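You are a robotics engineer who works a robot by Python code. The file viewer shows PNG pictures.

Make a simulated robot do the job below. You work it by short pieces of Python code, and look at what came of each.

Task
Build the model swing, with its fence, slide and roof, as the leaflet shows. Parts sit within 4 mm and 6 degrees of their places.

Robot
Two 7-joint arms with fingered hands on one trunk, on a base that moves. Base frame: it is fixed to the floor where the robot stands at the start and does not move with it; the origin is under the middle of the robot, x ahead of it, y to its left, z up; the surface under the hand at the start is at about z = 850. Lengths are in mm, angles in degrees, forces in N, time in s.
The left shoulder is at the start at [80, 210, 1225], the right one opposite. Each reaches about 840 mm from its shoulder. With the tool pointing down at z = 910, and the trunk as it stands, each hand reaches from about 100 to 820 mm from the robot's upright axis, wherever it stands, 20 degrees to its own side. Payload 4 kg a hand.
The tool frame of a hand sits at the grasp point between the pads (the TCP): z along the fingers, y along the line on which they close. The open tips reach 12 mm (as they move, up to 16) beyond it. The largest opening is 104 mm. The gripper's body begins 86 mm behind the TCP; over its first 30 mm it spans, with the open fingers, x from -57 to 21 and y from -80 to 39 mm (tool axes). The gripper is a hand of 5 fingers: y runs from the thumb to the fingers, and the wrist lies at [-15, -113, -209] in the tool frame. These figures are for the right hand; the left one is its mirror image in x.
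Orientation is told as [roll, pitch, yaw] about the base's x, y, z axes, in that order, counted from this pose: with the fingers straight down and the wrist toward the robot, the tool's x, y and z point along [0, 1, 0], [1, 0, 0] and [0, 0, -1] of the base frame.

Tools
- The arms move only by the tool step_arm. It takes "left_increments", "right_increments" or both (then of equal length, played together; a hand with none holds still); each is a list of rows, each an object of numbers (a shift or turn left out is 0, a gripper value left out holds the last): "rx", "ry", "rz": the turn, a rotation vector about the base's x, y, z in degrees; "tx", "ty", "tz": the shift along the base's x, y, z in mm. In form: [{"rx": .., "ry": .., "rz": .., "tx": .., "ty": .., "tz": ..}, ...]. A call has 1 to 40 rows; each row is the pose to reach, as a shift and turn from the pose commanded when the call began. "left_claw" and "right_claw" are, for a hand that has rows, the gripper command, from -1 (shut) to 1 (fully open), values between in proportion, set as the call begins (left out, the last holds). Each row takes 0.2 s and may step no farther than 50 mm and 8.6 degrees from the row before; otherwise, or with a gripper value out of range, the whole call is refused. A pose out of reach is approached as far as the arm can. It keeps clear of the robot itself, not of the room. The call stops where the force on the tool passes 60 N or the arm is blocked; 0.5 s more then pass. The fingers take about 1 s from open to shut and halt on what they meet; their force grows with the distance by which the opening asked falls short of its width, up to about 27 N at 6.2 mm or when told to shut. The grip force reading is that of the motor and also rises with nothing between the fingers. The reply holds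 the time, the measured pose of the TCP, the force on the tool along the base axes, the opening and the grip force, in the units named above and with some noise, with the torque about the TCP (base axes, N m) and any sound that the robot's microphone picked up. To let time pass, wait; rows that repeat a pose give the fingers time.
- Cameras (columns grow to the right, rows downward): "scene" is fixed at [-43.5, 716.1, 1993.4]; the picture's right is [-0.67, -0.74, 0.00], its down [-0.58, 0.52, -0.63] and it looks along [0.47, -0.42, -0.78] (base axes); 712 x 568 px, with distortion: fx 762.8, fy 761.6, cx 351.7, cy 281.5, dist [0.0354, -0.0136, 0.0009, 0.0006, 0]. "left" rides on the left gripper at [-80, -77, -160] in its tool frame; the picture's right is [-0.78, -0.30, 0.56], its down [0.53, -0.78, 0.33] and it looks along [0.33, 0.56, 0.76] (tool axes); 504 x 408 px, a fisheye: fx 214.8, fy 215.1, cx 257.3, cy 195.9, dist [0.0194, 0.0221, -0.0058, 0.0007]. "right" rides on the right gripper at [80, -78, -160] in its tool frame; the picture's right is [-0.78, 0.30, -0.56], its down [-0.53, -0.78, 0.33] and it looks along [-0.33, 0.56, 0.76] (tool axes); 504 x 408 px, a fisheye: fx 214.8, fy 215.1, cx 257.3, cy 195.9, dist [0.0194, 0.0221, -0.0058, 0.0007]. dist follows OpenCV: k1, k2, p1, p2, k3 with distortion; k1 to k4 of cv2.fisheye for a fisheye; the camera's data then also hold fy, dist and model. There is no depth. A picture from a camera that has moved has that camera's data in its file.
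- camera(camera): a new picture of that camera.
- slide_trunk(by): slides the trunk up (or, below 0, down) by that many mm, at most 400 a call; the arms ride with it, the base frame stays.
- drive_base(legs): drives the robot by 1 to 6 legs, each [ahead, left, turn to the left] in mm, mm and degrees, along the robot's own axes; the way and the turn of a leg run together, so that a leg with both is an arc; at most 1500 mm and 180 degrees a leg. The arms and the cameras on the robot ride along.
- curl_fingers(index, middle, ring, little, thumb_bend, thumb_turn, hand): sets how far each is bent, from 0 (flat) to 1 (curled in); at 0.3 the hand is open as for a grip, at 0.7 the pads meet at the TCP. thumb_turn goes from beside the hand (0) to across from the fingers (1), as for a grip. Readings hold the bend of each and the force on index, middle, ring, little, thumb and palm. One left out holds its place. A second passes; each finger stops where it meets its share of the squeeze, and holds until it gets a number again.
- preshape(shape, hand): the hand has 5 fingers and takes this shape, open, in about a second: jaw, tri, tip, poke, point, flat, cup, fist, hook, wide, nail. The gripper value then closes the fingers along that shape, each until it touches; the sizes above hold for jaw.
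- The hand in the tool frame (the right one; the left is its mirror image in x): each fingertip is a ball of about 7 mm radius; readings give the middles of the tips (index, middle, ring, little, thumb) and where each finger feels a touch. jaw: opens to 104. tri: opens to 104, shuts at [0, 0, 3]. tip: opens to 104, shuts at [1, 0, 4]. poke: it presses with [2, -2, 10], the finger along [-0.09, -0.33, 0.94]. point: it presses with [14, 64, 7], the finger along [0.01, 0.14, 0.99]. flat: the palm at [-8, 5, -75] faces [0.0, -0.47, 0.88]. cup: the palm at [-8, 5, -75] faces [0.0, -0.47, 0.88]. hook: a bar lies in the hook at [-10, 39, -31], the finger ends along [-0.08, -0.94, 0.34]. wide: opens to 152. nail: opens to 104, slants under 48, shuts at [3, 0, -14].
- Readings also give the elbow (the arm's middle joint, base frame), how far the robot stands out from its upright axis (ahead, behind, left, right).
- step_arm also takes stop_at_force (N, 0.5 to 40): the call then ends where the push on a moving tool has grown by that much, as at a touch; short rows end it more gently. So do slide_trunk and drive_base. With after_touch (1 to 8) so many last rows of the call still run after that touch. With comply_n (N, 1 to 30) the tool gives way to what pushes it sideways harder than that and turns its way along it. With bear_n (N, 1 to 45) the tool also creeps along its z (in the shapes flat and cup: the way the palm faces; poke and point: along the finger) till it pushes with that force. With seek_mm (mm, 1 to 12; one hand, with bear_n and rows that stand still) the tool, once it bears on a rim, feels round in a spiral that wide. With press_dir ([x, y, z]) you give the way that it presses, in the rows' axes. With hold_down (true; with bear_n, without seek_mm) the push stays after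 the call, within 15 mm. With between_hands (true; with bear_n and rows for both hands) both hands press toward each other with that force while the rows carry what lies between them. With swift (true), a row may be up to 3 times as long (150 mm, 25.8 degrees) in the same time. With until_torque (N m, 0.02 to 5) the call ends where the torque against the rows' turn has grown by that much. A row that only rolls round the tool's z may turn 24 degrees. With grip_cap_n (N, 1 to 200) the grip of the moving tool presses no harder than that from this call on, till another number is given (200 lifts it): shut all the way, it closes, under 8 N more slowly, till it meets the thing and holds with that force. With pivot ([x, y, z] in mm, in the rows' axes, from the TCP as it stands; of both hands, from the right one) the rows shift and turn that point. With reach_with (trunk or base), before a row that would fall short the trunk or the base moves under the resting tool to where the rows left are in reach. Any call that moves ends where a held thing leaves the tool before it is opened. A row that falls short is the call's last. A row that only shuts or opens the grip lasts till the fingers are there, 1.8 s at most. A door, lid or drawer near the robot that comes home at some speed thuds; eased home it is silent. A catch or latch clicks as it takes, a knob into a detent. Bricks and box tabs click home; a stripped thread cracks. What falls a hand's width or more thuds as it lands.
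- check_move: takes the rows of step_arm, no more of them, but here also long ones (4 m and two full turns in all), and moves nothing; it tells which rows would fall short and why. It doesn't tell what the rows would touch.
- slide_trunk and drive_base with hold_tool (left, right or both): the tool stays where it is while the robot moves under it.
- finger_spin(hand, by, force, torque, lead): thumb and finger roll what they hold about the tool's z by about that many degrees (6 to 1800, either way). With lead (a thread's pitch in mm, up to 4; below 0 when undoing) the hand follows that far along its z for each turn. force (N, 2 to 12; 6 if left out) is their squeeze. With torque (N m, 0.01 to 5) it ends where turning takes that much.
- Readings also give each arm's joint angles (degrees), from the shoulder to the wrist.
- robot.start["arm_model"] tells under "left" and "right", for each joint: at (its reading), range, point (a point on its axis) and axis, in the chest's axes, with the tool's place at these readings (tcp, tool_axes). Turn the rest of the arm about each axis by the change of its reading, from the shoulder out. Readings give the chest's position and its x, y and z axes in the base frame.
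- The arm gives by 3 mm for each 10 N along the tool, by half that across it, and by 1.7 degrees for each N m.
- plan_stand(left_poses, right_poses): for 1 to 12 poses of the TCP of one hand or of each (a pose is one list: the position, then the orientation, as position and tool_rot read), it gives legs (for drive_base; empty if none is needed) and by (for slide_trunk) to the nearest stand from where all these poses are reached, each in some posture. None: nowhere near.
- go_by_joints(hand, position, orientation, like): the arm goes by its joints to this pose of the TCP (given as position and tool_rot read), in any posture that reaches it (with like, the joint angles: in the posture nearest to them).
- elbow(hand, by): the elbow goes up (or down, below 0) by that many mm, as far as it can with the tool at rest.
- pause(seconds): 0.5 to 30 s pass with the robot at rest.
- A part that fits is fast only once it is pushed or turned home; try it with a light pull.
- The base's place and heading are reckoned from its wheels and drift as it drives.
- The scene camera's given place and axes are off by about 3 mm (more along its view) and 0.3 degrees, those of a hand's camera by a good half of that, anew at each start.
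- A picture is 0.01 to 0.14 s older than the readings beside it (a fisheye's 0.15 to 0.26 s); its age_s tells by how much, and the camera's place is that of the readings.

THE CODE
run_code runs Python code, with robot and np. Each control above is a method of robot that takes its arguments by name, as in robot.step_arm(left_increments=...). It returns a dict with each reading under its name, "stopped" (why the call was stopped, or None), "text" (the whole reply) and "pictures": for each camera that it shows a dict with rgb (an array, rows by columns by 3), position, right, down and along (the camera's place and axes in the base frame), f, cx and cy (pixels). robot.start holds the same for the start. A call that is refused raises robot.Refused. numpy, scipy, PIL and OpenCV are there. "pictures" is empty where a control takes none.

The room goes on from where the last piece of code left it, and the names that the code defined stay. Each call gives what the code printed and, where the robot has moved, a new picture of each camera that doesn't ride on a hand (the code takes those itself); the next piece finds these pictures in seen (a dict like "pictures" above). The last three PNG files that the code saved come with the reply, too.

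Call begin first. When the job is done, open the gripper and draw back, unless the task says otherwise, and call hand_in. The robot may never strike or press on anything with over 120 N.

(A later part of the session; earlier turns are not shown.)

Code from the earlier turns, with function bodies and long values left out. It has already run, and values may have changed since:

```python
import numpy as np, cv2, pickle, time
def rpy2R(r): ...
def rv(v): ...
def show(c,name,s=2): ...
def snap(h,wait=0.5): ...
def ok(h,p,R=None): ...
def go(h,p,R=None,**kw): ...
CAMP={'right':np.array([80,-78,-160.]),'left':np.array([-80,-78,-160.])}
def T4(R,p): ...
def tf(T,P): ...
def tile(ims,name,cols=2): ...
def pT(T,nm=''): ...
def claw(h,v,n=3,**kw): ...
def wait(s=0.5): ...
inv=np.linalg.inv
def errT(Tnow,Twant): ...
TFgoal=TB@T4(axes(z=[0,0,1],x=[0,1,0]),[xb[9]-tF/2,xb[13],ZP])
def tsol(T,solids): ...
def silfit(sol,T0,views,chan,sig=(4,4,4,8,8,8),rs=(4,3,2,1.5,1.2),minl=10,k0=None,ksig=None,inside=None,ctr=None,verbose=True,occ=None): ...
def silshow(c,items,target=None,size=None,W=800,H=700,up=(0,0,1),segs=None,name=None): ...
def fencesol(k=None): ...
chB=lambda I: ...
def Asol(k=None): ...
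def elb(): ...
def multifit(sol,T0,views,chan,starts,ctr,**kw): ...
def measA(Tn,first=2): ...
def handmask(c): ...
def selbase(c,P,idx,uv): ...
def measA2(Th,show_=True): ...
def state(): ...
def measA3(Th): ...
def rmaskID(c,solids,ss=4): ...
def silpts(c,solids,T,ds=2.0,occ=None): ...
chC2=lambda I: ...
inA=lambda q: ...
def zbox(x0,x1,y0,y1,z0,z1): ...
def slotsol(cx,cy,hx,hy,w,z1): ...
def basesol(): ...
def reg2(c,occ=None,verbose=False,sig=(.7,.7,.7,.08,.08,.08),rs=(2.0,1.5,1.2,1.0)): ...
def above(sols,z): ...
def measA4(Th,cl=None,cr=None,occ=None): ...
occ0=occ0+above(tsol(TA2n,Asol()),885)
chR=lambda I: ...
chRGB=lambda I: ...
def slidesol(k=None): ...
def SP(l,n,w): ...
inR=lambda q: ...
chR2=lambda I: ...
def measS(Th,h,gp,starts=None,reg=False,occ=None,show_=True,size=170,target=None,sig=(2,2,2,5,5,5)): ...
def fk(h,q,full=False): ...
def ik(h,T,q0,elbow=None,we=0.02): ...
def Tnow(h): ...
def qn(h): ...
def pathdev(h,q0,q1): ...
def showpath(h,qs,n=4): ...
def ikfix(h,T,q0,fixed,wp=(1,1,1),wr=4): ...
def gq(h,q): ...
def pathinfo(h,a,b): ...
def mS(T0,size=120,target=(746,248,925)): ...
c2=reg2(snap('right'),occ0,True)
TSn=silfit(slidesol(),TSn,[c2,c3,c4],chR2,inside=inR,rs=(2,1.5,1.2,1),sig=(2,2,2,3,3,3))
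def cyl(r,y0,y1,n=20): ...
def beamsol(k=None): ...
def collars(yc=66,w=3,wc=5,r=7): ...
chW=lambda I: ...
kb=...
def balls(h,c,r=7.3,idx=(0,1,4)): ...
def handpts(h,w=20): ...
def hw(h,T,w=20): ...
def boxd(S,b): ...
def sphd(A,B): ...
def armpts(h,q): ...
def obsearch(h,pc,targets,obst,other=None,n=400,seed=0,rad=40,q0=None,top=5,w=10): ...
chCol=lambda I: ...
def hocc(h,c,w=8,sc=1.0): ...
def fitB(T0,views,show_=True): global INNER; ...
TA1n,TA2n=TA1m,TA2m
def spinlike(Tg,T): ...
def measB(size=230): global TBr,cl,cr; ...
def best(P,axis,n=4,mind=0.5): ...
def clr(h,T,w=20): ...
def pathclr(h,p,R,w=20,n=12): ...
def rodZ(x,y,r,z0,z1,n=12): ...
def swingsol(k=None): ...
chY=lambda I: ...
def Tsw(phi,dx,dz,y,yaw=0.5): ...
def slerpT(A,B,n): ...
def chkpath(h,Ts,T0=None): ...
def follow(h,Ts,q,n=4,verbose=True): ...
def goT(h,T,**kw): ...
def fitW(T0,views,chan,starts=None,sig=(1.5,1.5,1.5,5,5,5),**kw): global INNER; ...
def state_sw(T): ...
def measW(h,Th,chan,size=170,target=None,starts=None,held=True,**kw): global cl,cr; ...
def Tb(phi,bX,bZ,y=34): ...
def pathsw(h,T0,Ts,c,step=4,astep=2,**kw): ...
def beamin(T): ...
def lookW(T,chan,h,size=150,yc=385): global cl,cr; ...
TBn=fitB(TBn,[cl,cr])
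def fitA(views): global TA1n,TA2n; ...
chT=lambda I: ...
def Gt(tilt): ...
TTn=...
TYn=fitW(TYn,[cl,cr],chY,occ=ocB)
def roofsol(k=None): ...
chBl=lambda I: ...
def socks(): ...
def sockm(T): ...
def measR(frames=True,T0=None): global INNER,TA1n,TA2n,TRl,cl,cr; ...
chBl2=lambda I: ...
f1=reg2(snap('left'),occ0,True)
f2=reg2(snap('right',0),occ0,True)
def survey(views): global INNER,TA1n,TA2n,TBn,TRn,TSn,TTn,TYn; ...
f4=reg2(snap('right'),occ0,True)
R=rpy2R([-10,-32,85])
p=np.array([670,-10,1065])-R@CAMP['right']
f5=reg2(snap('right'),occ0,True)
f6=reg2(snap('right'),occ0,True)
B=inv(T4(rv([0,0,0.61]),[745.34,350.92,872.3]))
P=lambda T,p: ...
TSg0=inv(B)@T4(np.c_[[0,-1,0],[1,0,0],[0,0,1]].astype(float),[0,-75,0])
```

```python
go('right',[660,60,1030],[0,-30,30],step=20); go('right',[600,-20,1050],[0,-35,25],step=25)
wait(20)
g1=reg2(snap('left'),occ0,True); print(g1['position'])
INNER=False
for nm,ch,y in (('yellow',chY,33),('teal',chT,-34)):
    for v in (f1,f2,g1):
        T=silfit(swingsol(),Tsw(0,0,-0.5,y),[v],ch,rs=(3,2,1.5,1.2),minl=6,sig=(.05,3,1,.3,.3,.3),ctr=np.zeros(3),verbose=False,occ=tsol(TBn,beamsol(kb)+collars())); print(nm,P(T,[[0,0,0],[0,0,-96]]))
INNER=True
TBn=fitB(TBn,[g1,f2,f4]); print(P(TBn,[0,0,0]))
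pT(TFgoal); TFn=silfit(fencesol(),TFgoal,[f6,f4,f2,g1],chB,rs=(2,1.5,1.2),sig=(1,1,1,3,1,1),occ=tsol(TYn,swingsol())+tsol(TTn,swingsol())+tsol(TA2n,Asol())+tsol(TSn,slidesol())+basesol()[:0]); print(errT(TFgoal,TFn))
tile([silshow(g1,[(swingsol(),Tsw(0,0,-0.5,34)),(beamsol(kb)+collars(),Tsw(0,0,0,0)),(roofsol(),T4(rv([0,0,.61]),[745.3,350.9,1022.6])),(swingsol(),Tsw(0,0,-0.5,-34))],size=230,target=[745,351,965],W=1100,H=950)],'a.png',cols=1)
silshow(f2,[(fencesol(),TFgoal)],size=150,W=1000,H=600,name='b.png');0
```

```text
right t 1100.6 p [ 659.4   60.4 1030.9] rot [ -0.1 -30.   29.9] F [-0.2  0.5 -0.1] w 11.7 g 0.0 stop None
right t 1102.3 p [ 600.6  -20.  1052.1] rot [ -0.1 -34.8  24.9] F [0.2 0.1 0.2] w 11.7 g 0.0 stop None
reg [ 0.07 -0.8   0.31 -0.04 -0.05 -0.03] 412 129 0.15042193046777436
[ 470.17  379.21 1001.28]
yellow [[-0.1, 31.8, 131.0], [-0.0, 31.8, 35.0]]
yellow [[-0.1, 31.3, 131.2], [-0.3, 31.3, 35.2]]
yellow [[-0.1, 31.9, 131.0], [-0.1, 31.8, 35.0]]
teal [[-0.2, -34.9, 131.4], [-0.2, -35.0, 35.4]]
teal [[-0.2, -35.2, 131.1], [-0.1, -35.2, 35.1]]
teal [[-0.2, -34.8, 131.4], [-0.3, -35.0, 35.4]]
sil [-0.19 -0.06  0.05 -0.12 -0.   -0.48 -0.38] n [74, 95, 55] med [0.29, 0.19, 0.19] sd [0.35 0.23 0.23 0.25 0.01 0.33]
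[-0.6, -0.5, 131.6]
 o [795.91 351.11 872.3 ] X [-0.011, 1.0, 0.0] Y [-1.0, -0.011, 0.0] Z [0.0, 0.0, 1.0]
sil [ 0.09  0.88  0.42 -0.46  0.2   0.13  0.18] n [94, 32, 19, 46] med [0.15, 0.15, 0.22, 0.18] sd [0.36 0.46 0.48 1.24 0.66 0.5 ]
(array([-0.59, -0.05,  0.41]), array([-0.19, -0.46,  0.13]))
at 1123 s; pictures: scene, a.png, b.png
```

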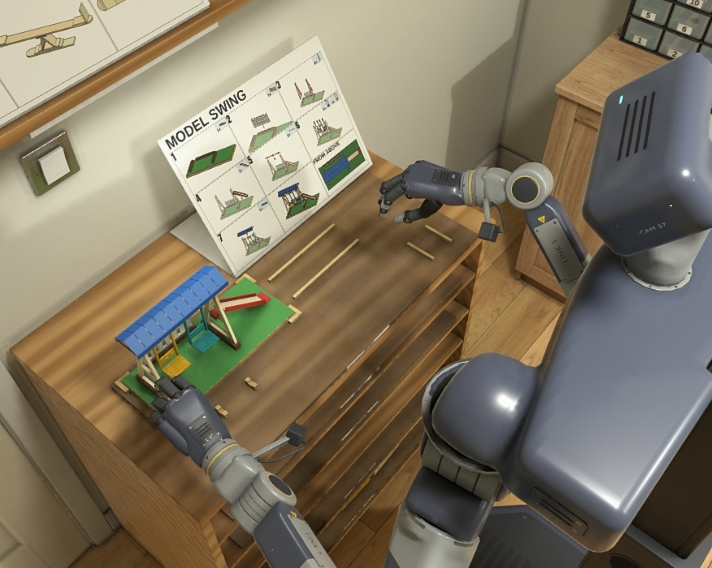

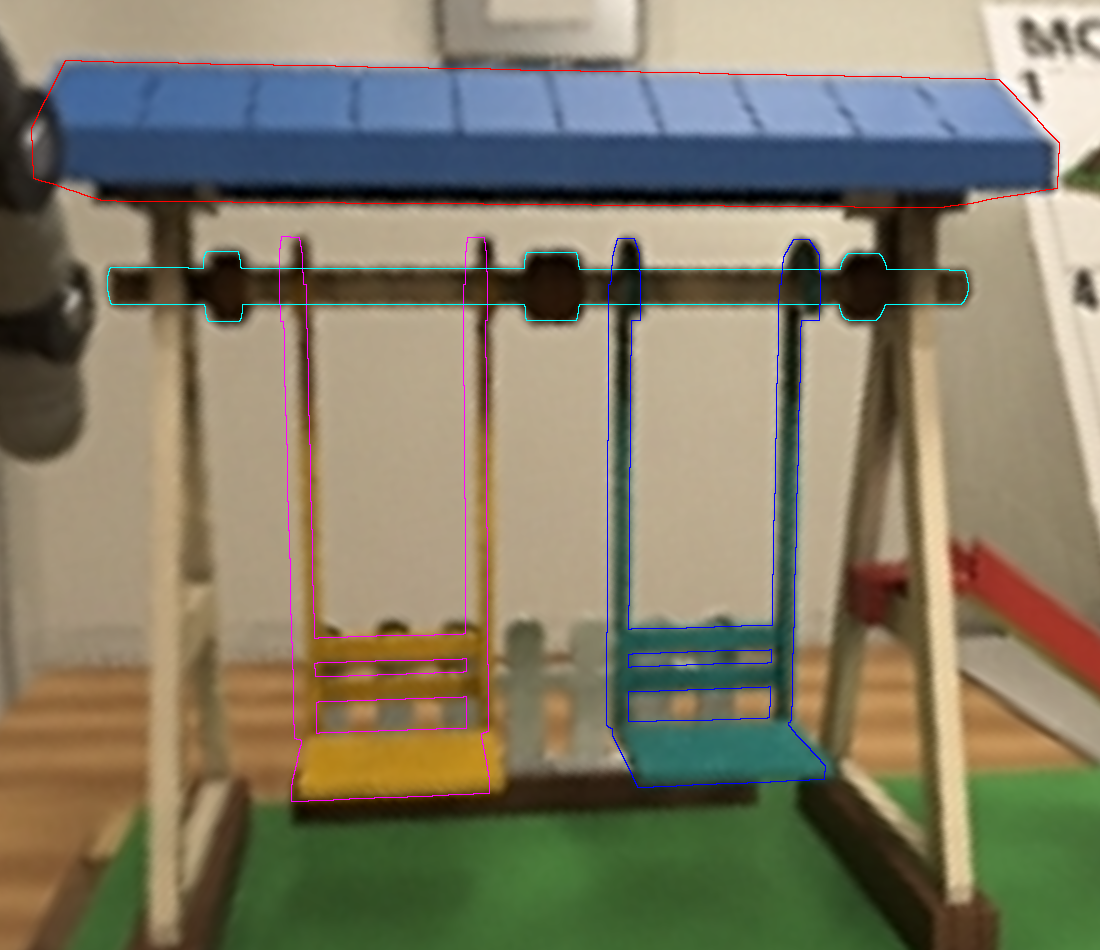

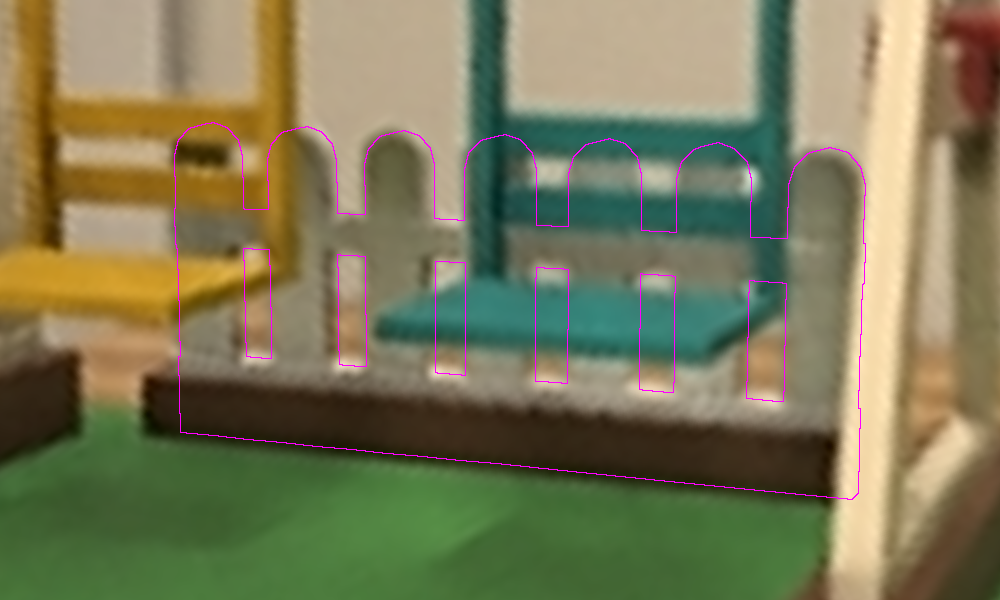

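```python
print(np.round(Tnow('left'),2)); print(np.round(Tnow('right'),2))
print(ok('left',[600,440,1042],[0,-40,0]))
print(pathclr('left',[600,440,1042],[0,-40,0],20))
print(ok('left',[610,443,990],[0,-55,-5]))
print(pathclr('left',[610,443,990],[0,-55,-5],20))
```

```text
[[  0.09   0.57   0.82 654.47]
 [  1.    -0.05  -0.08 442.62]
 [ -0.     0.82  -0.57 974.8 ]
 [  0.     0.     0.     1.  ]]
[[  -0.42    0.74    0.52  600.61]
 [   0.91    0.35    0.24  -19.68]
 [  -0.      0.57   -0.82 1052.1 ]
 [   0.      0.      0.      1.  ]]
True
[55, 23, 161, 310, 339]
True
[55, 23, 161, 310, 378]
at 1123 s; pictures: scene
```

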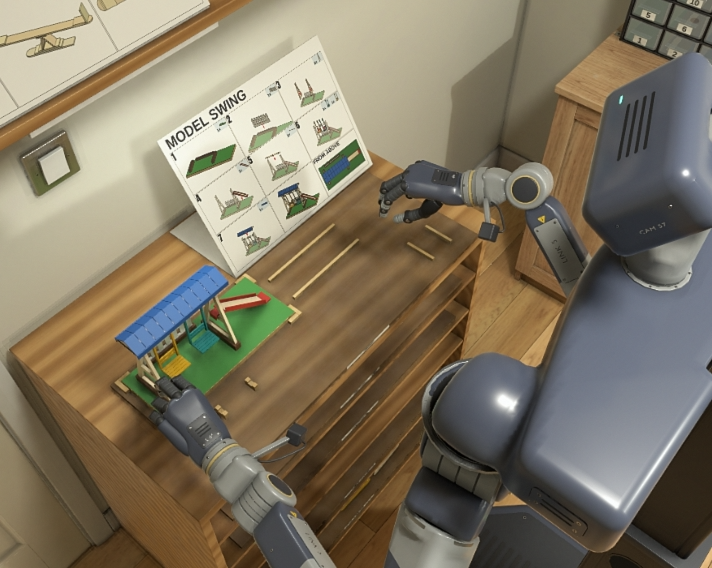

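```python
r=go('left',[615,443,990],[0,-55,-5],stop_at_force=8)
print(r['stopped'] if isinstance(r,dict) else r)
print(np.round(Tnow('left')[:3,3],1))
print(ok('left',[580,440,1050],[0,-42,0]), pathclr('left',[580,440,1050],[0,-42,0],20))
```

```text
left t 1124.9 p [616.6 443.1 989.1] rot [ -0.4 -55.   -4.6] F [-0.2 -0.2 -0.6] w 20.7 g 0.1 stop None
None
[616.6 443.1 989.1]
True [70, 61, 182, 331, 349]
at 1125 s; pictures: scene
```

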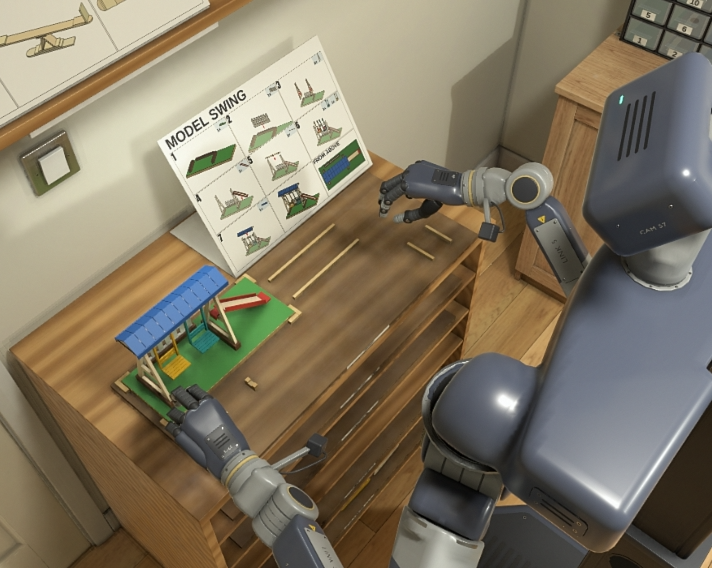

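```python
for p,R in (([560,440,1050],[0,-42,0]),([570,440,1050],[0,-42,0]),([580,440,1050],[0,-42,0])):
    if ok('left',p,R) is True:
        r=go('left',p,R,stop_at_force=8); break
print(np.round(Tnow('left')[:3,3],1))
claw('left',1,6)
claw('right',1,6)
```

```text
left t 1128.7 p [ 556.5  441.  1050.5] rot [  0.5 -42.1  -0.4] F [-0.7 -0.4 -0.4] w 20.7 g 0.0 stop None
[ 556.5  441.  1050.5]
at 1137 s; pictures: scene
```

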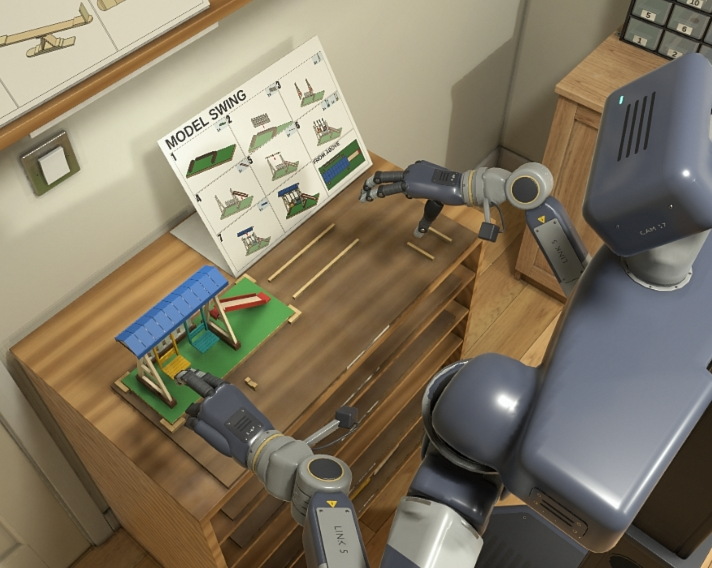

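```python
from PIL import Image
r=robot.pause(seconds=3)
print(r['text'][:1500])
for cam in ('left','right','scene'):
    c=robot.camera(camera=cam)['pictures'][cam]
    im=Image.fromarray(np.asarray(c['rgb']).astype(np.uint8))
    if cam=='scene':
        im=im.crop((90,130,400,450)).resize((1085,1120),Image.LANCZOS)
    else:
        im=im.resize((1260,1020),Image.LANCZOS)
    im.save(f'final_{cam}.png')
```

```text
time_s: 1142.2
left_position: [489.5, 514.2, 1050.5]
left_tool_rot: [0.5, -42.1, 7.6]
left_force: [0.6, -0.5, 0.3]
left_mean force: [0.09, 0.01, 0.12]
left_ft_torque: [0.0, 0.0, 0.0]
left_gripper_width: 102.8
left_grasp_force: 0.0
left_shape: tri
left_bend: [0.3, 0.3, 0.95, 0.96, 0.3, 0.97]
left_finger forces: [0.0, 0.0, 0.0, 0.0, 0.0, 0.0]
left_fingertips: [[-8.5, 57.7, 2.4], [7.8, 58.5, 3.7], [25.5, -6.5, -54.6], [37.2, -9.2, -61.8], [0.7, -59.7, 2.6]]
left_joint angles: [102.1, 85.2, -129.7, 130.1, -47.5, -38.4, 117.6]
left_elbow: [33.4, 647.3, 1251.1]
right_position: [597.5, 64.2, 1052.1]
right_tool_rot: [-0.2, -34.8, 32.9]
right_force: [0.0, -0.2, 0.5]
right_mean force: [-0.09, -0.07, -0.01]
right_ft_torque: [0.01, 0.0, 0.01]
right_gripper_width: 96.1
right_grasp_force: 0.0
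right_shape: tri
right_bend: [0.32, 0.3, 0.95, 0.96, 0.34, 0.97]
right_finger forces: [0.0, 0.0, 0.1, 0.0, 0.0, 0.1]
right_fingertips: [[8.8, 58.0, 3.0], [-8.5, 59.2, 3.9], [-25.1, -6.7, -56.1], [-36.8, -8.3, -62.8], [0.5, -59.9, 1.9]]
right_joint angles: [30.8, 2.5, -18.8, 124.7, -140.4, 65.1, 148.3]
right_elbow: [195.8, -51.9, 960.7]
trunk travel left (down, up): [-638.0, 202.0]
robot x, y, heading: [96.6, 150.9, 7.5]
stands out: [542.0, 270.0, 572.0, 313.0]
chest position: [100.0, 151.3, 1261.7]
chest axes: [[0.9911, 0.133, -0.0013], [-0.133, 0.9911, -0.0008], [0.0011, 0.001, 1.0]]
at 1144 s; pictures: scene, final_left.png, final_right.png, final_scene.png
```

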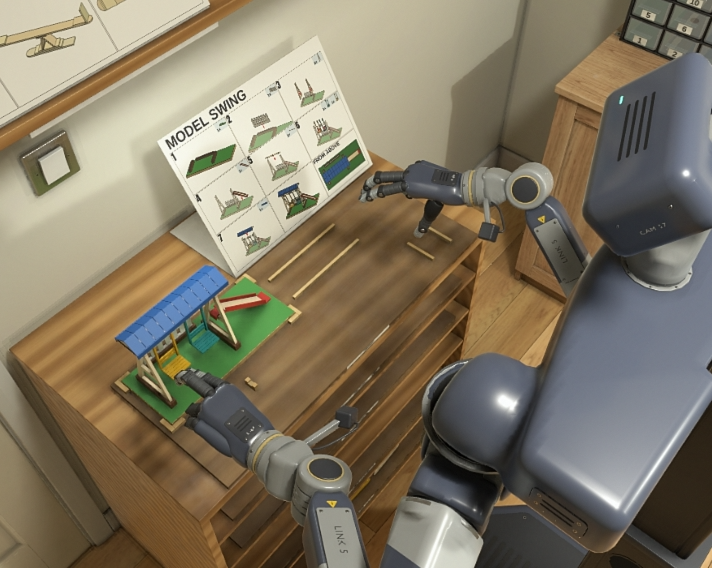

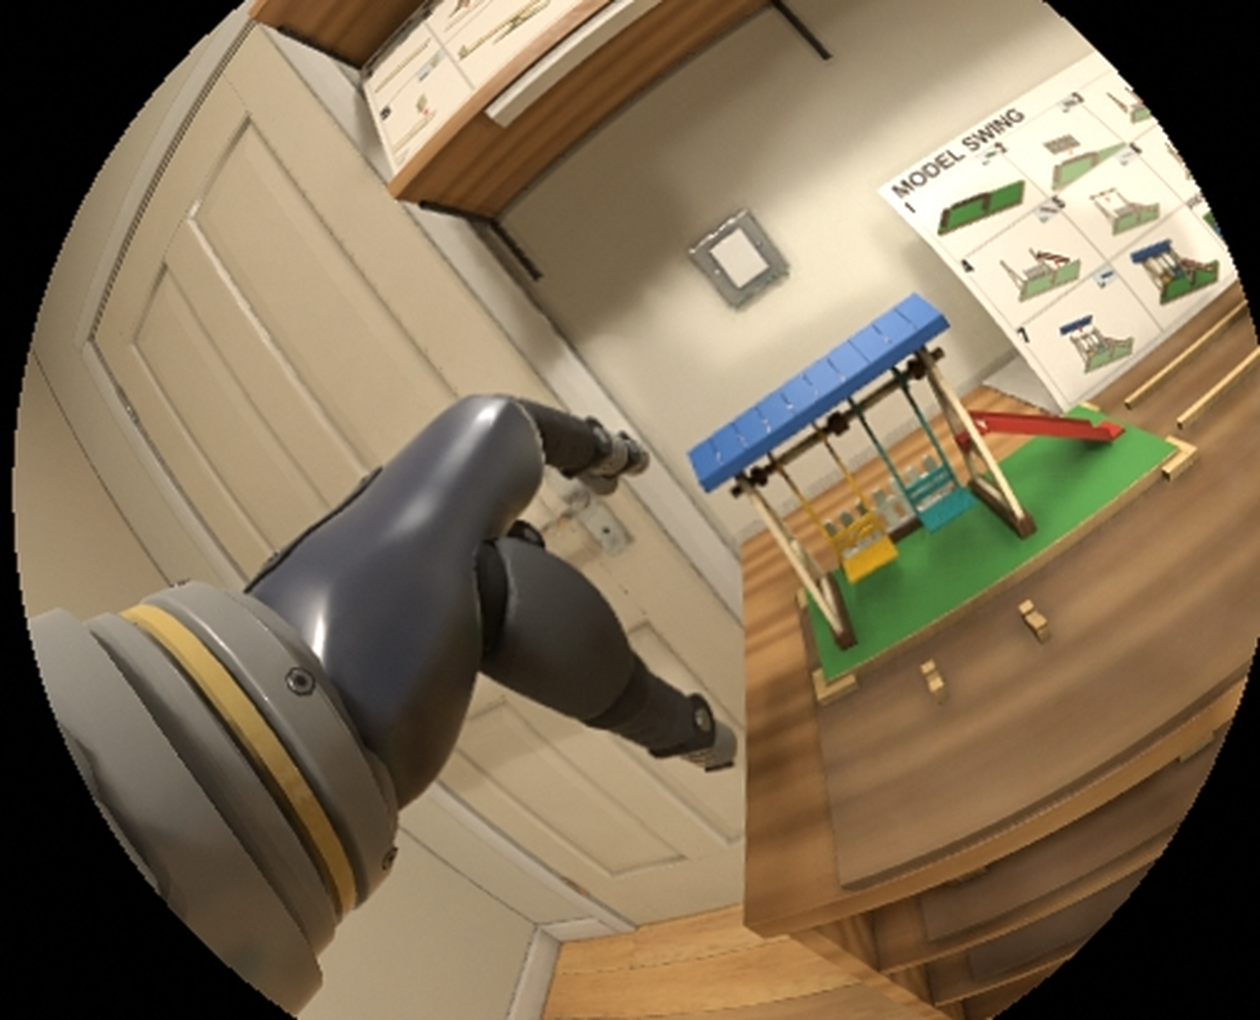

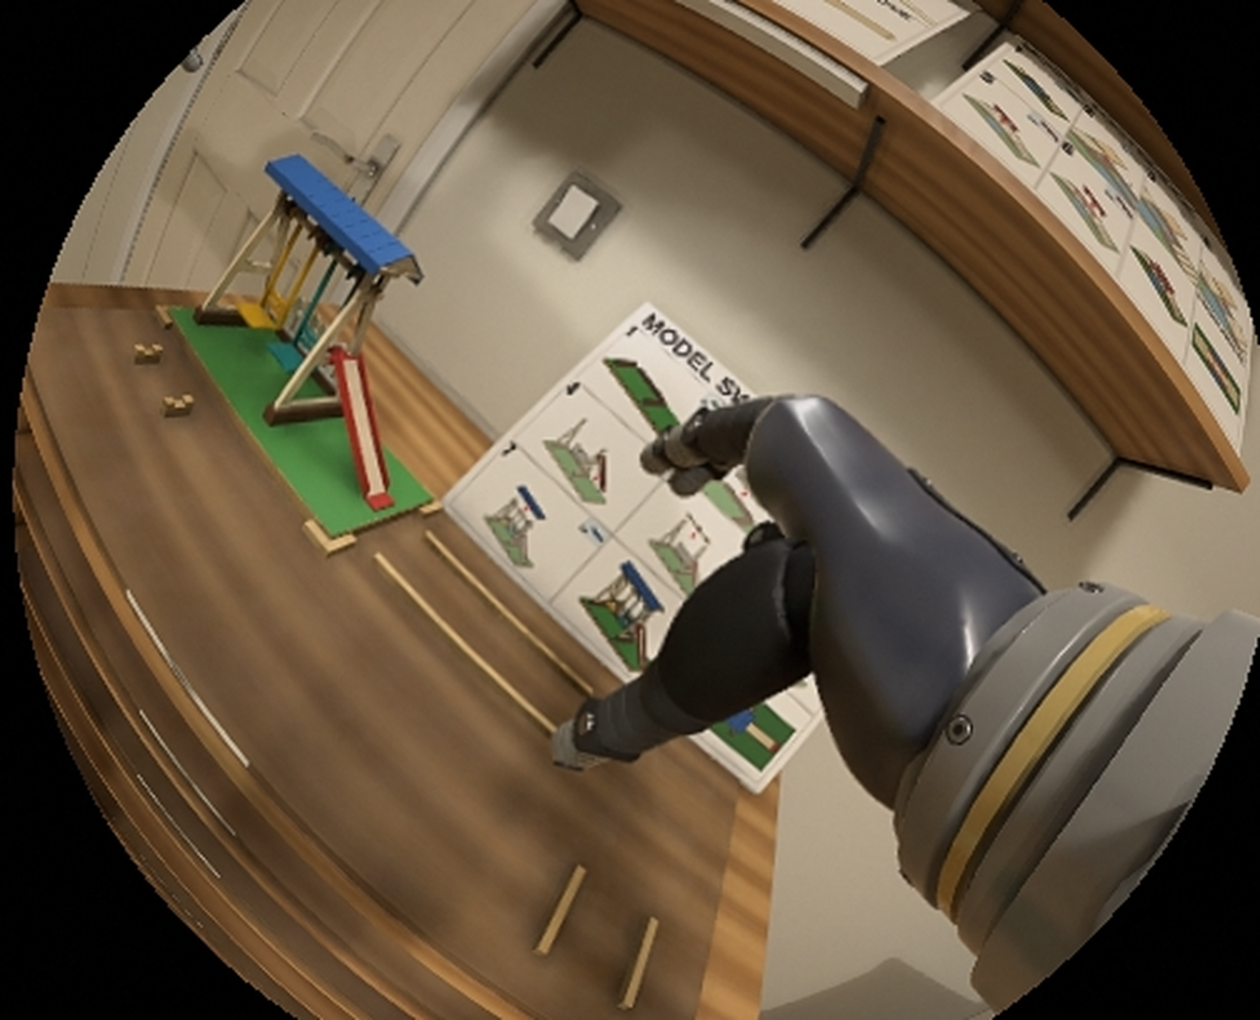

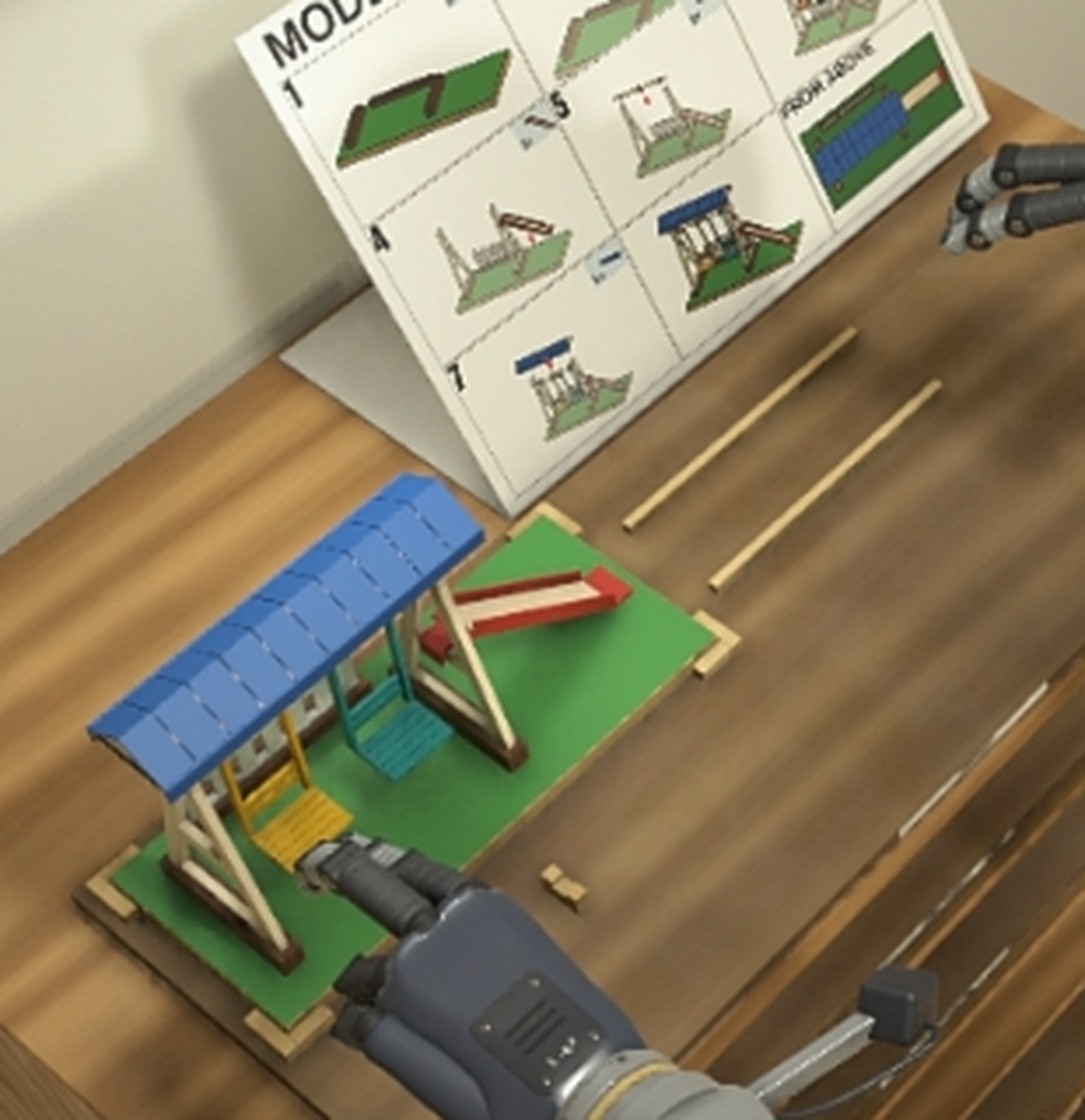

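Request:
hand_in()

```text
Handed in.
```

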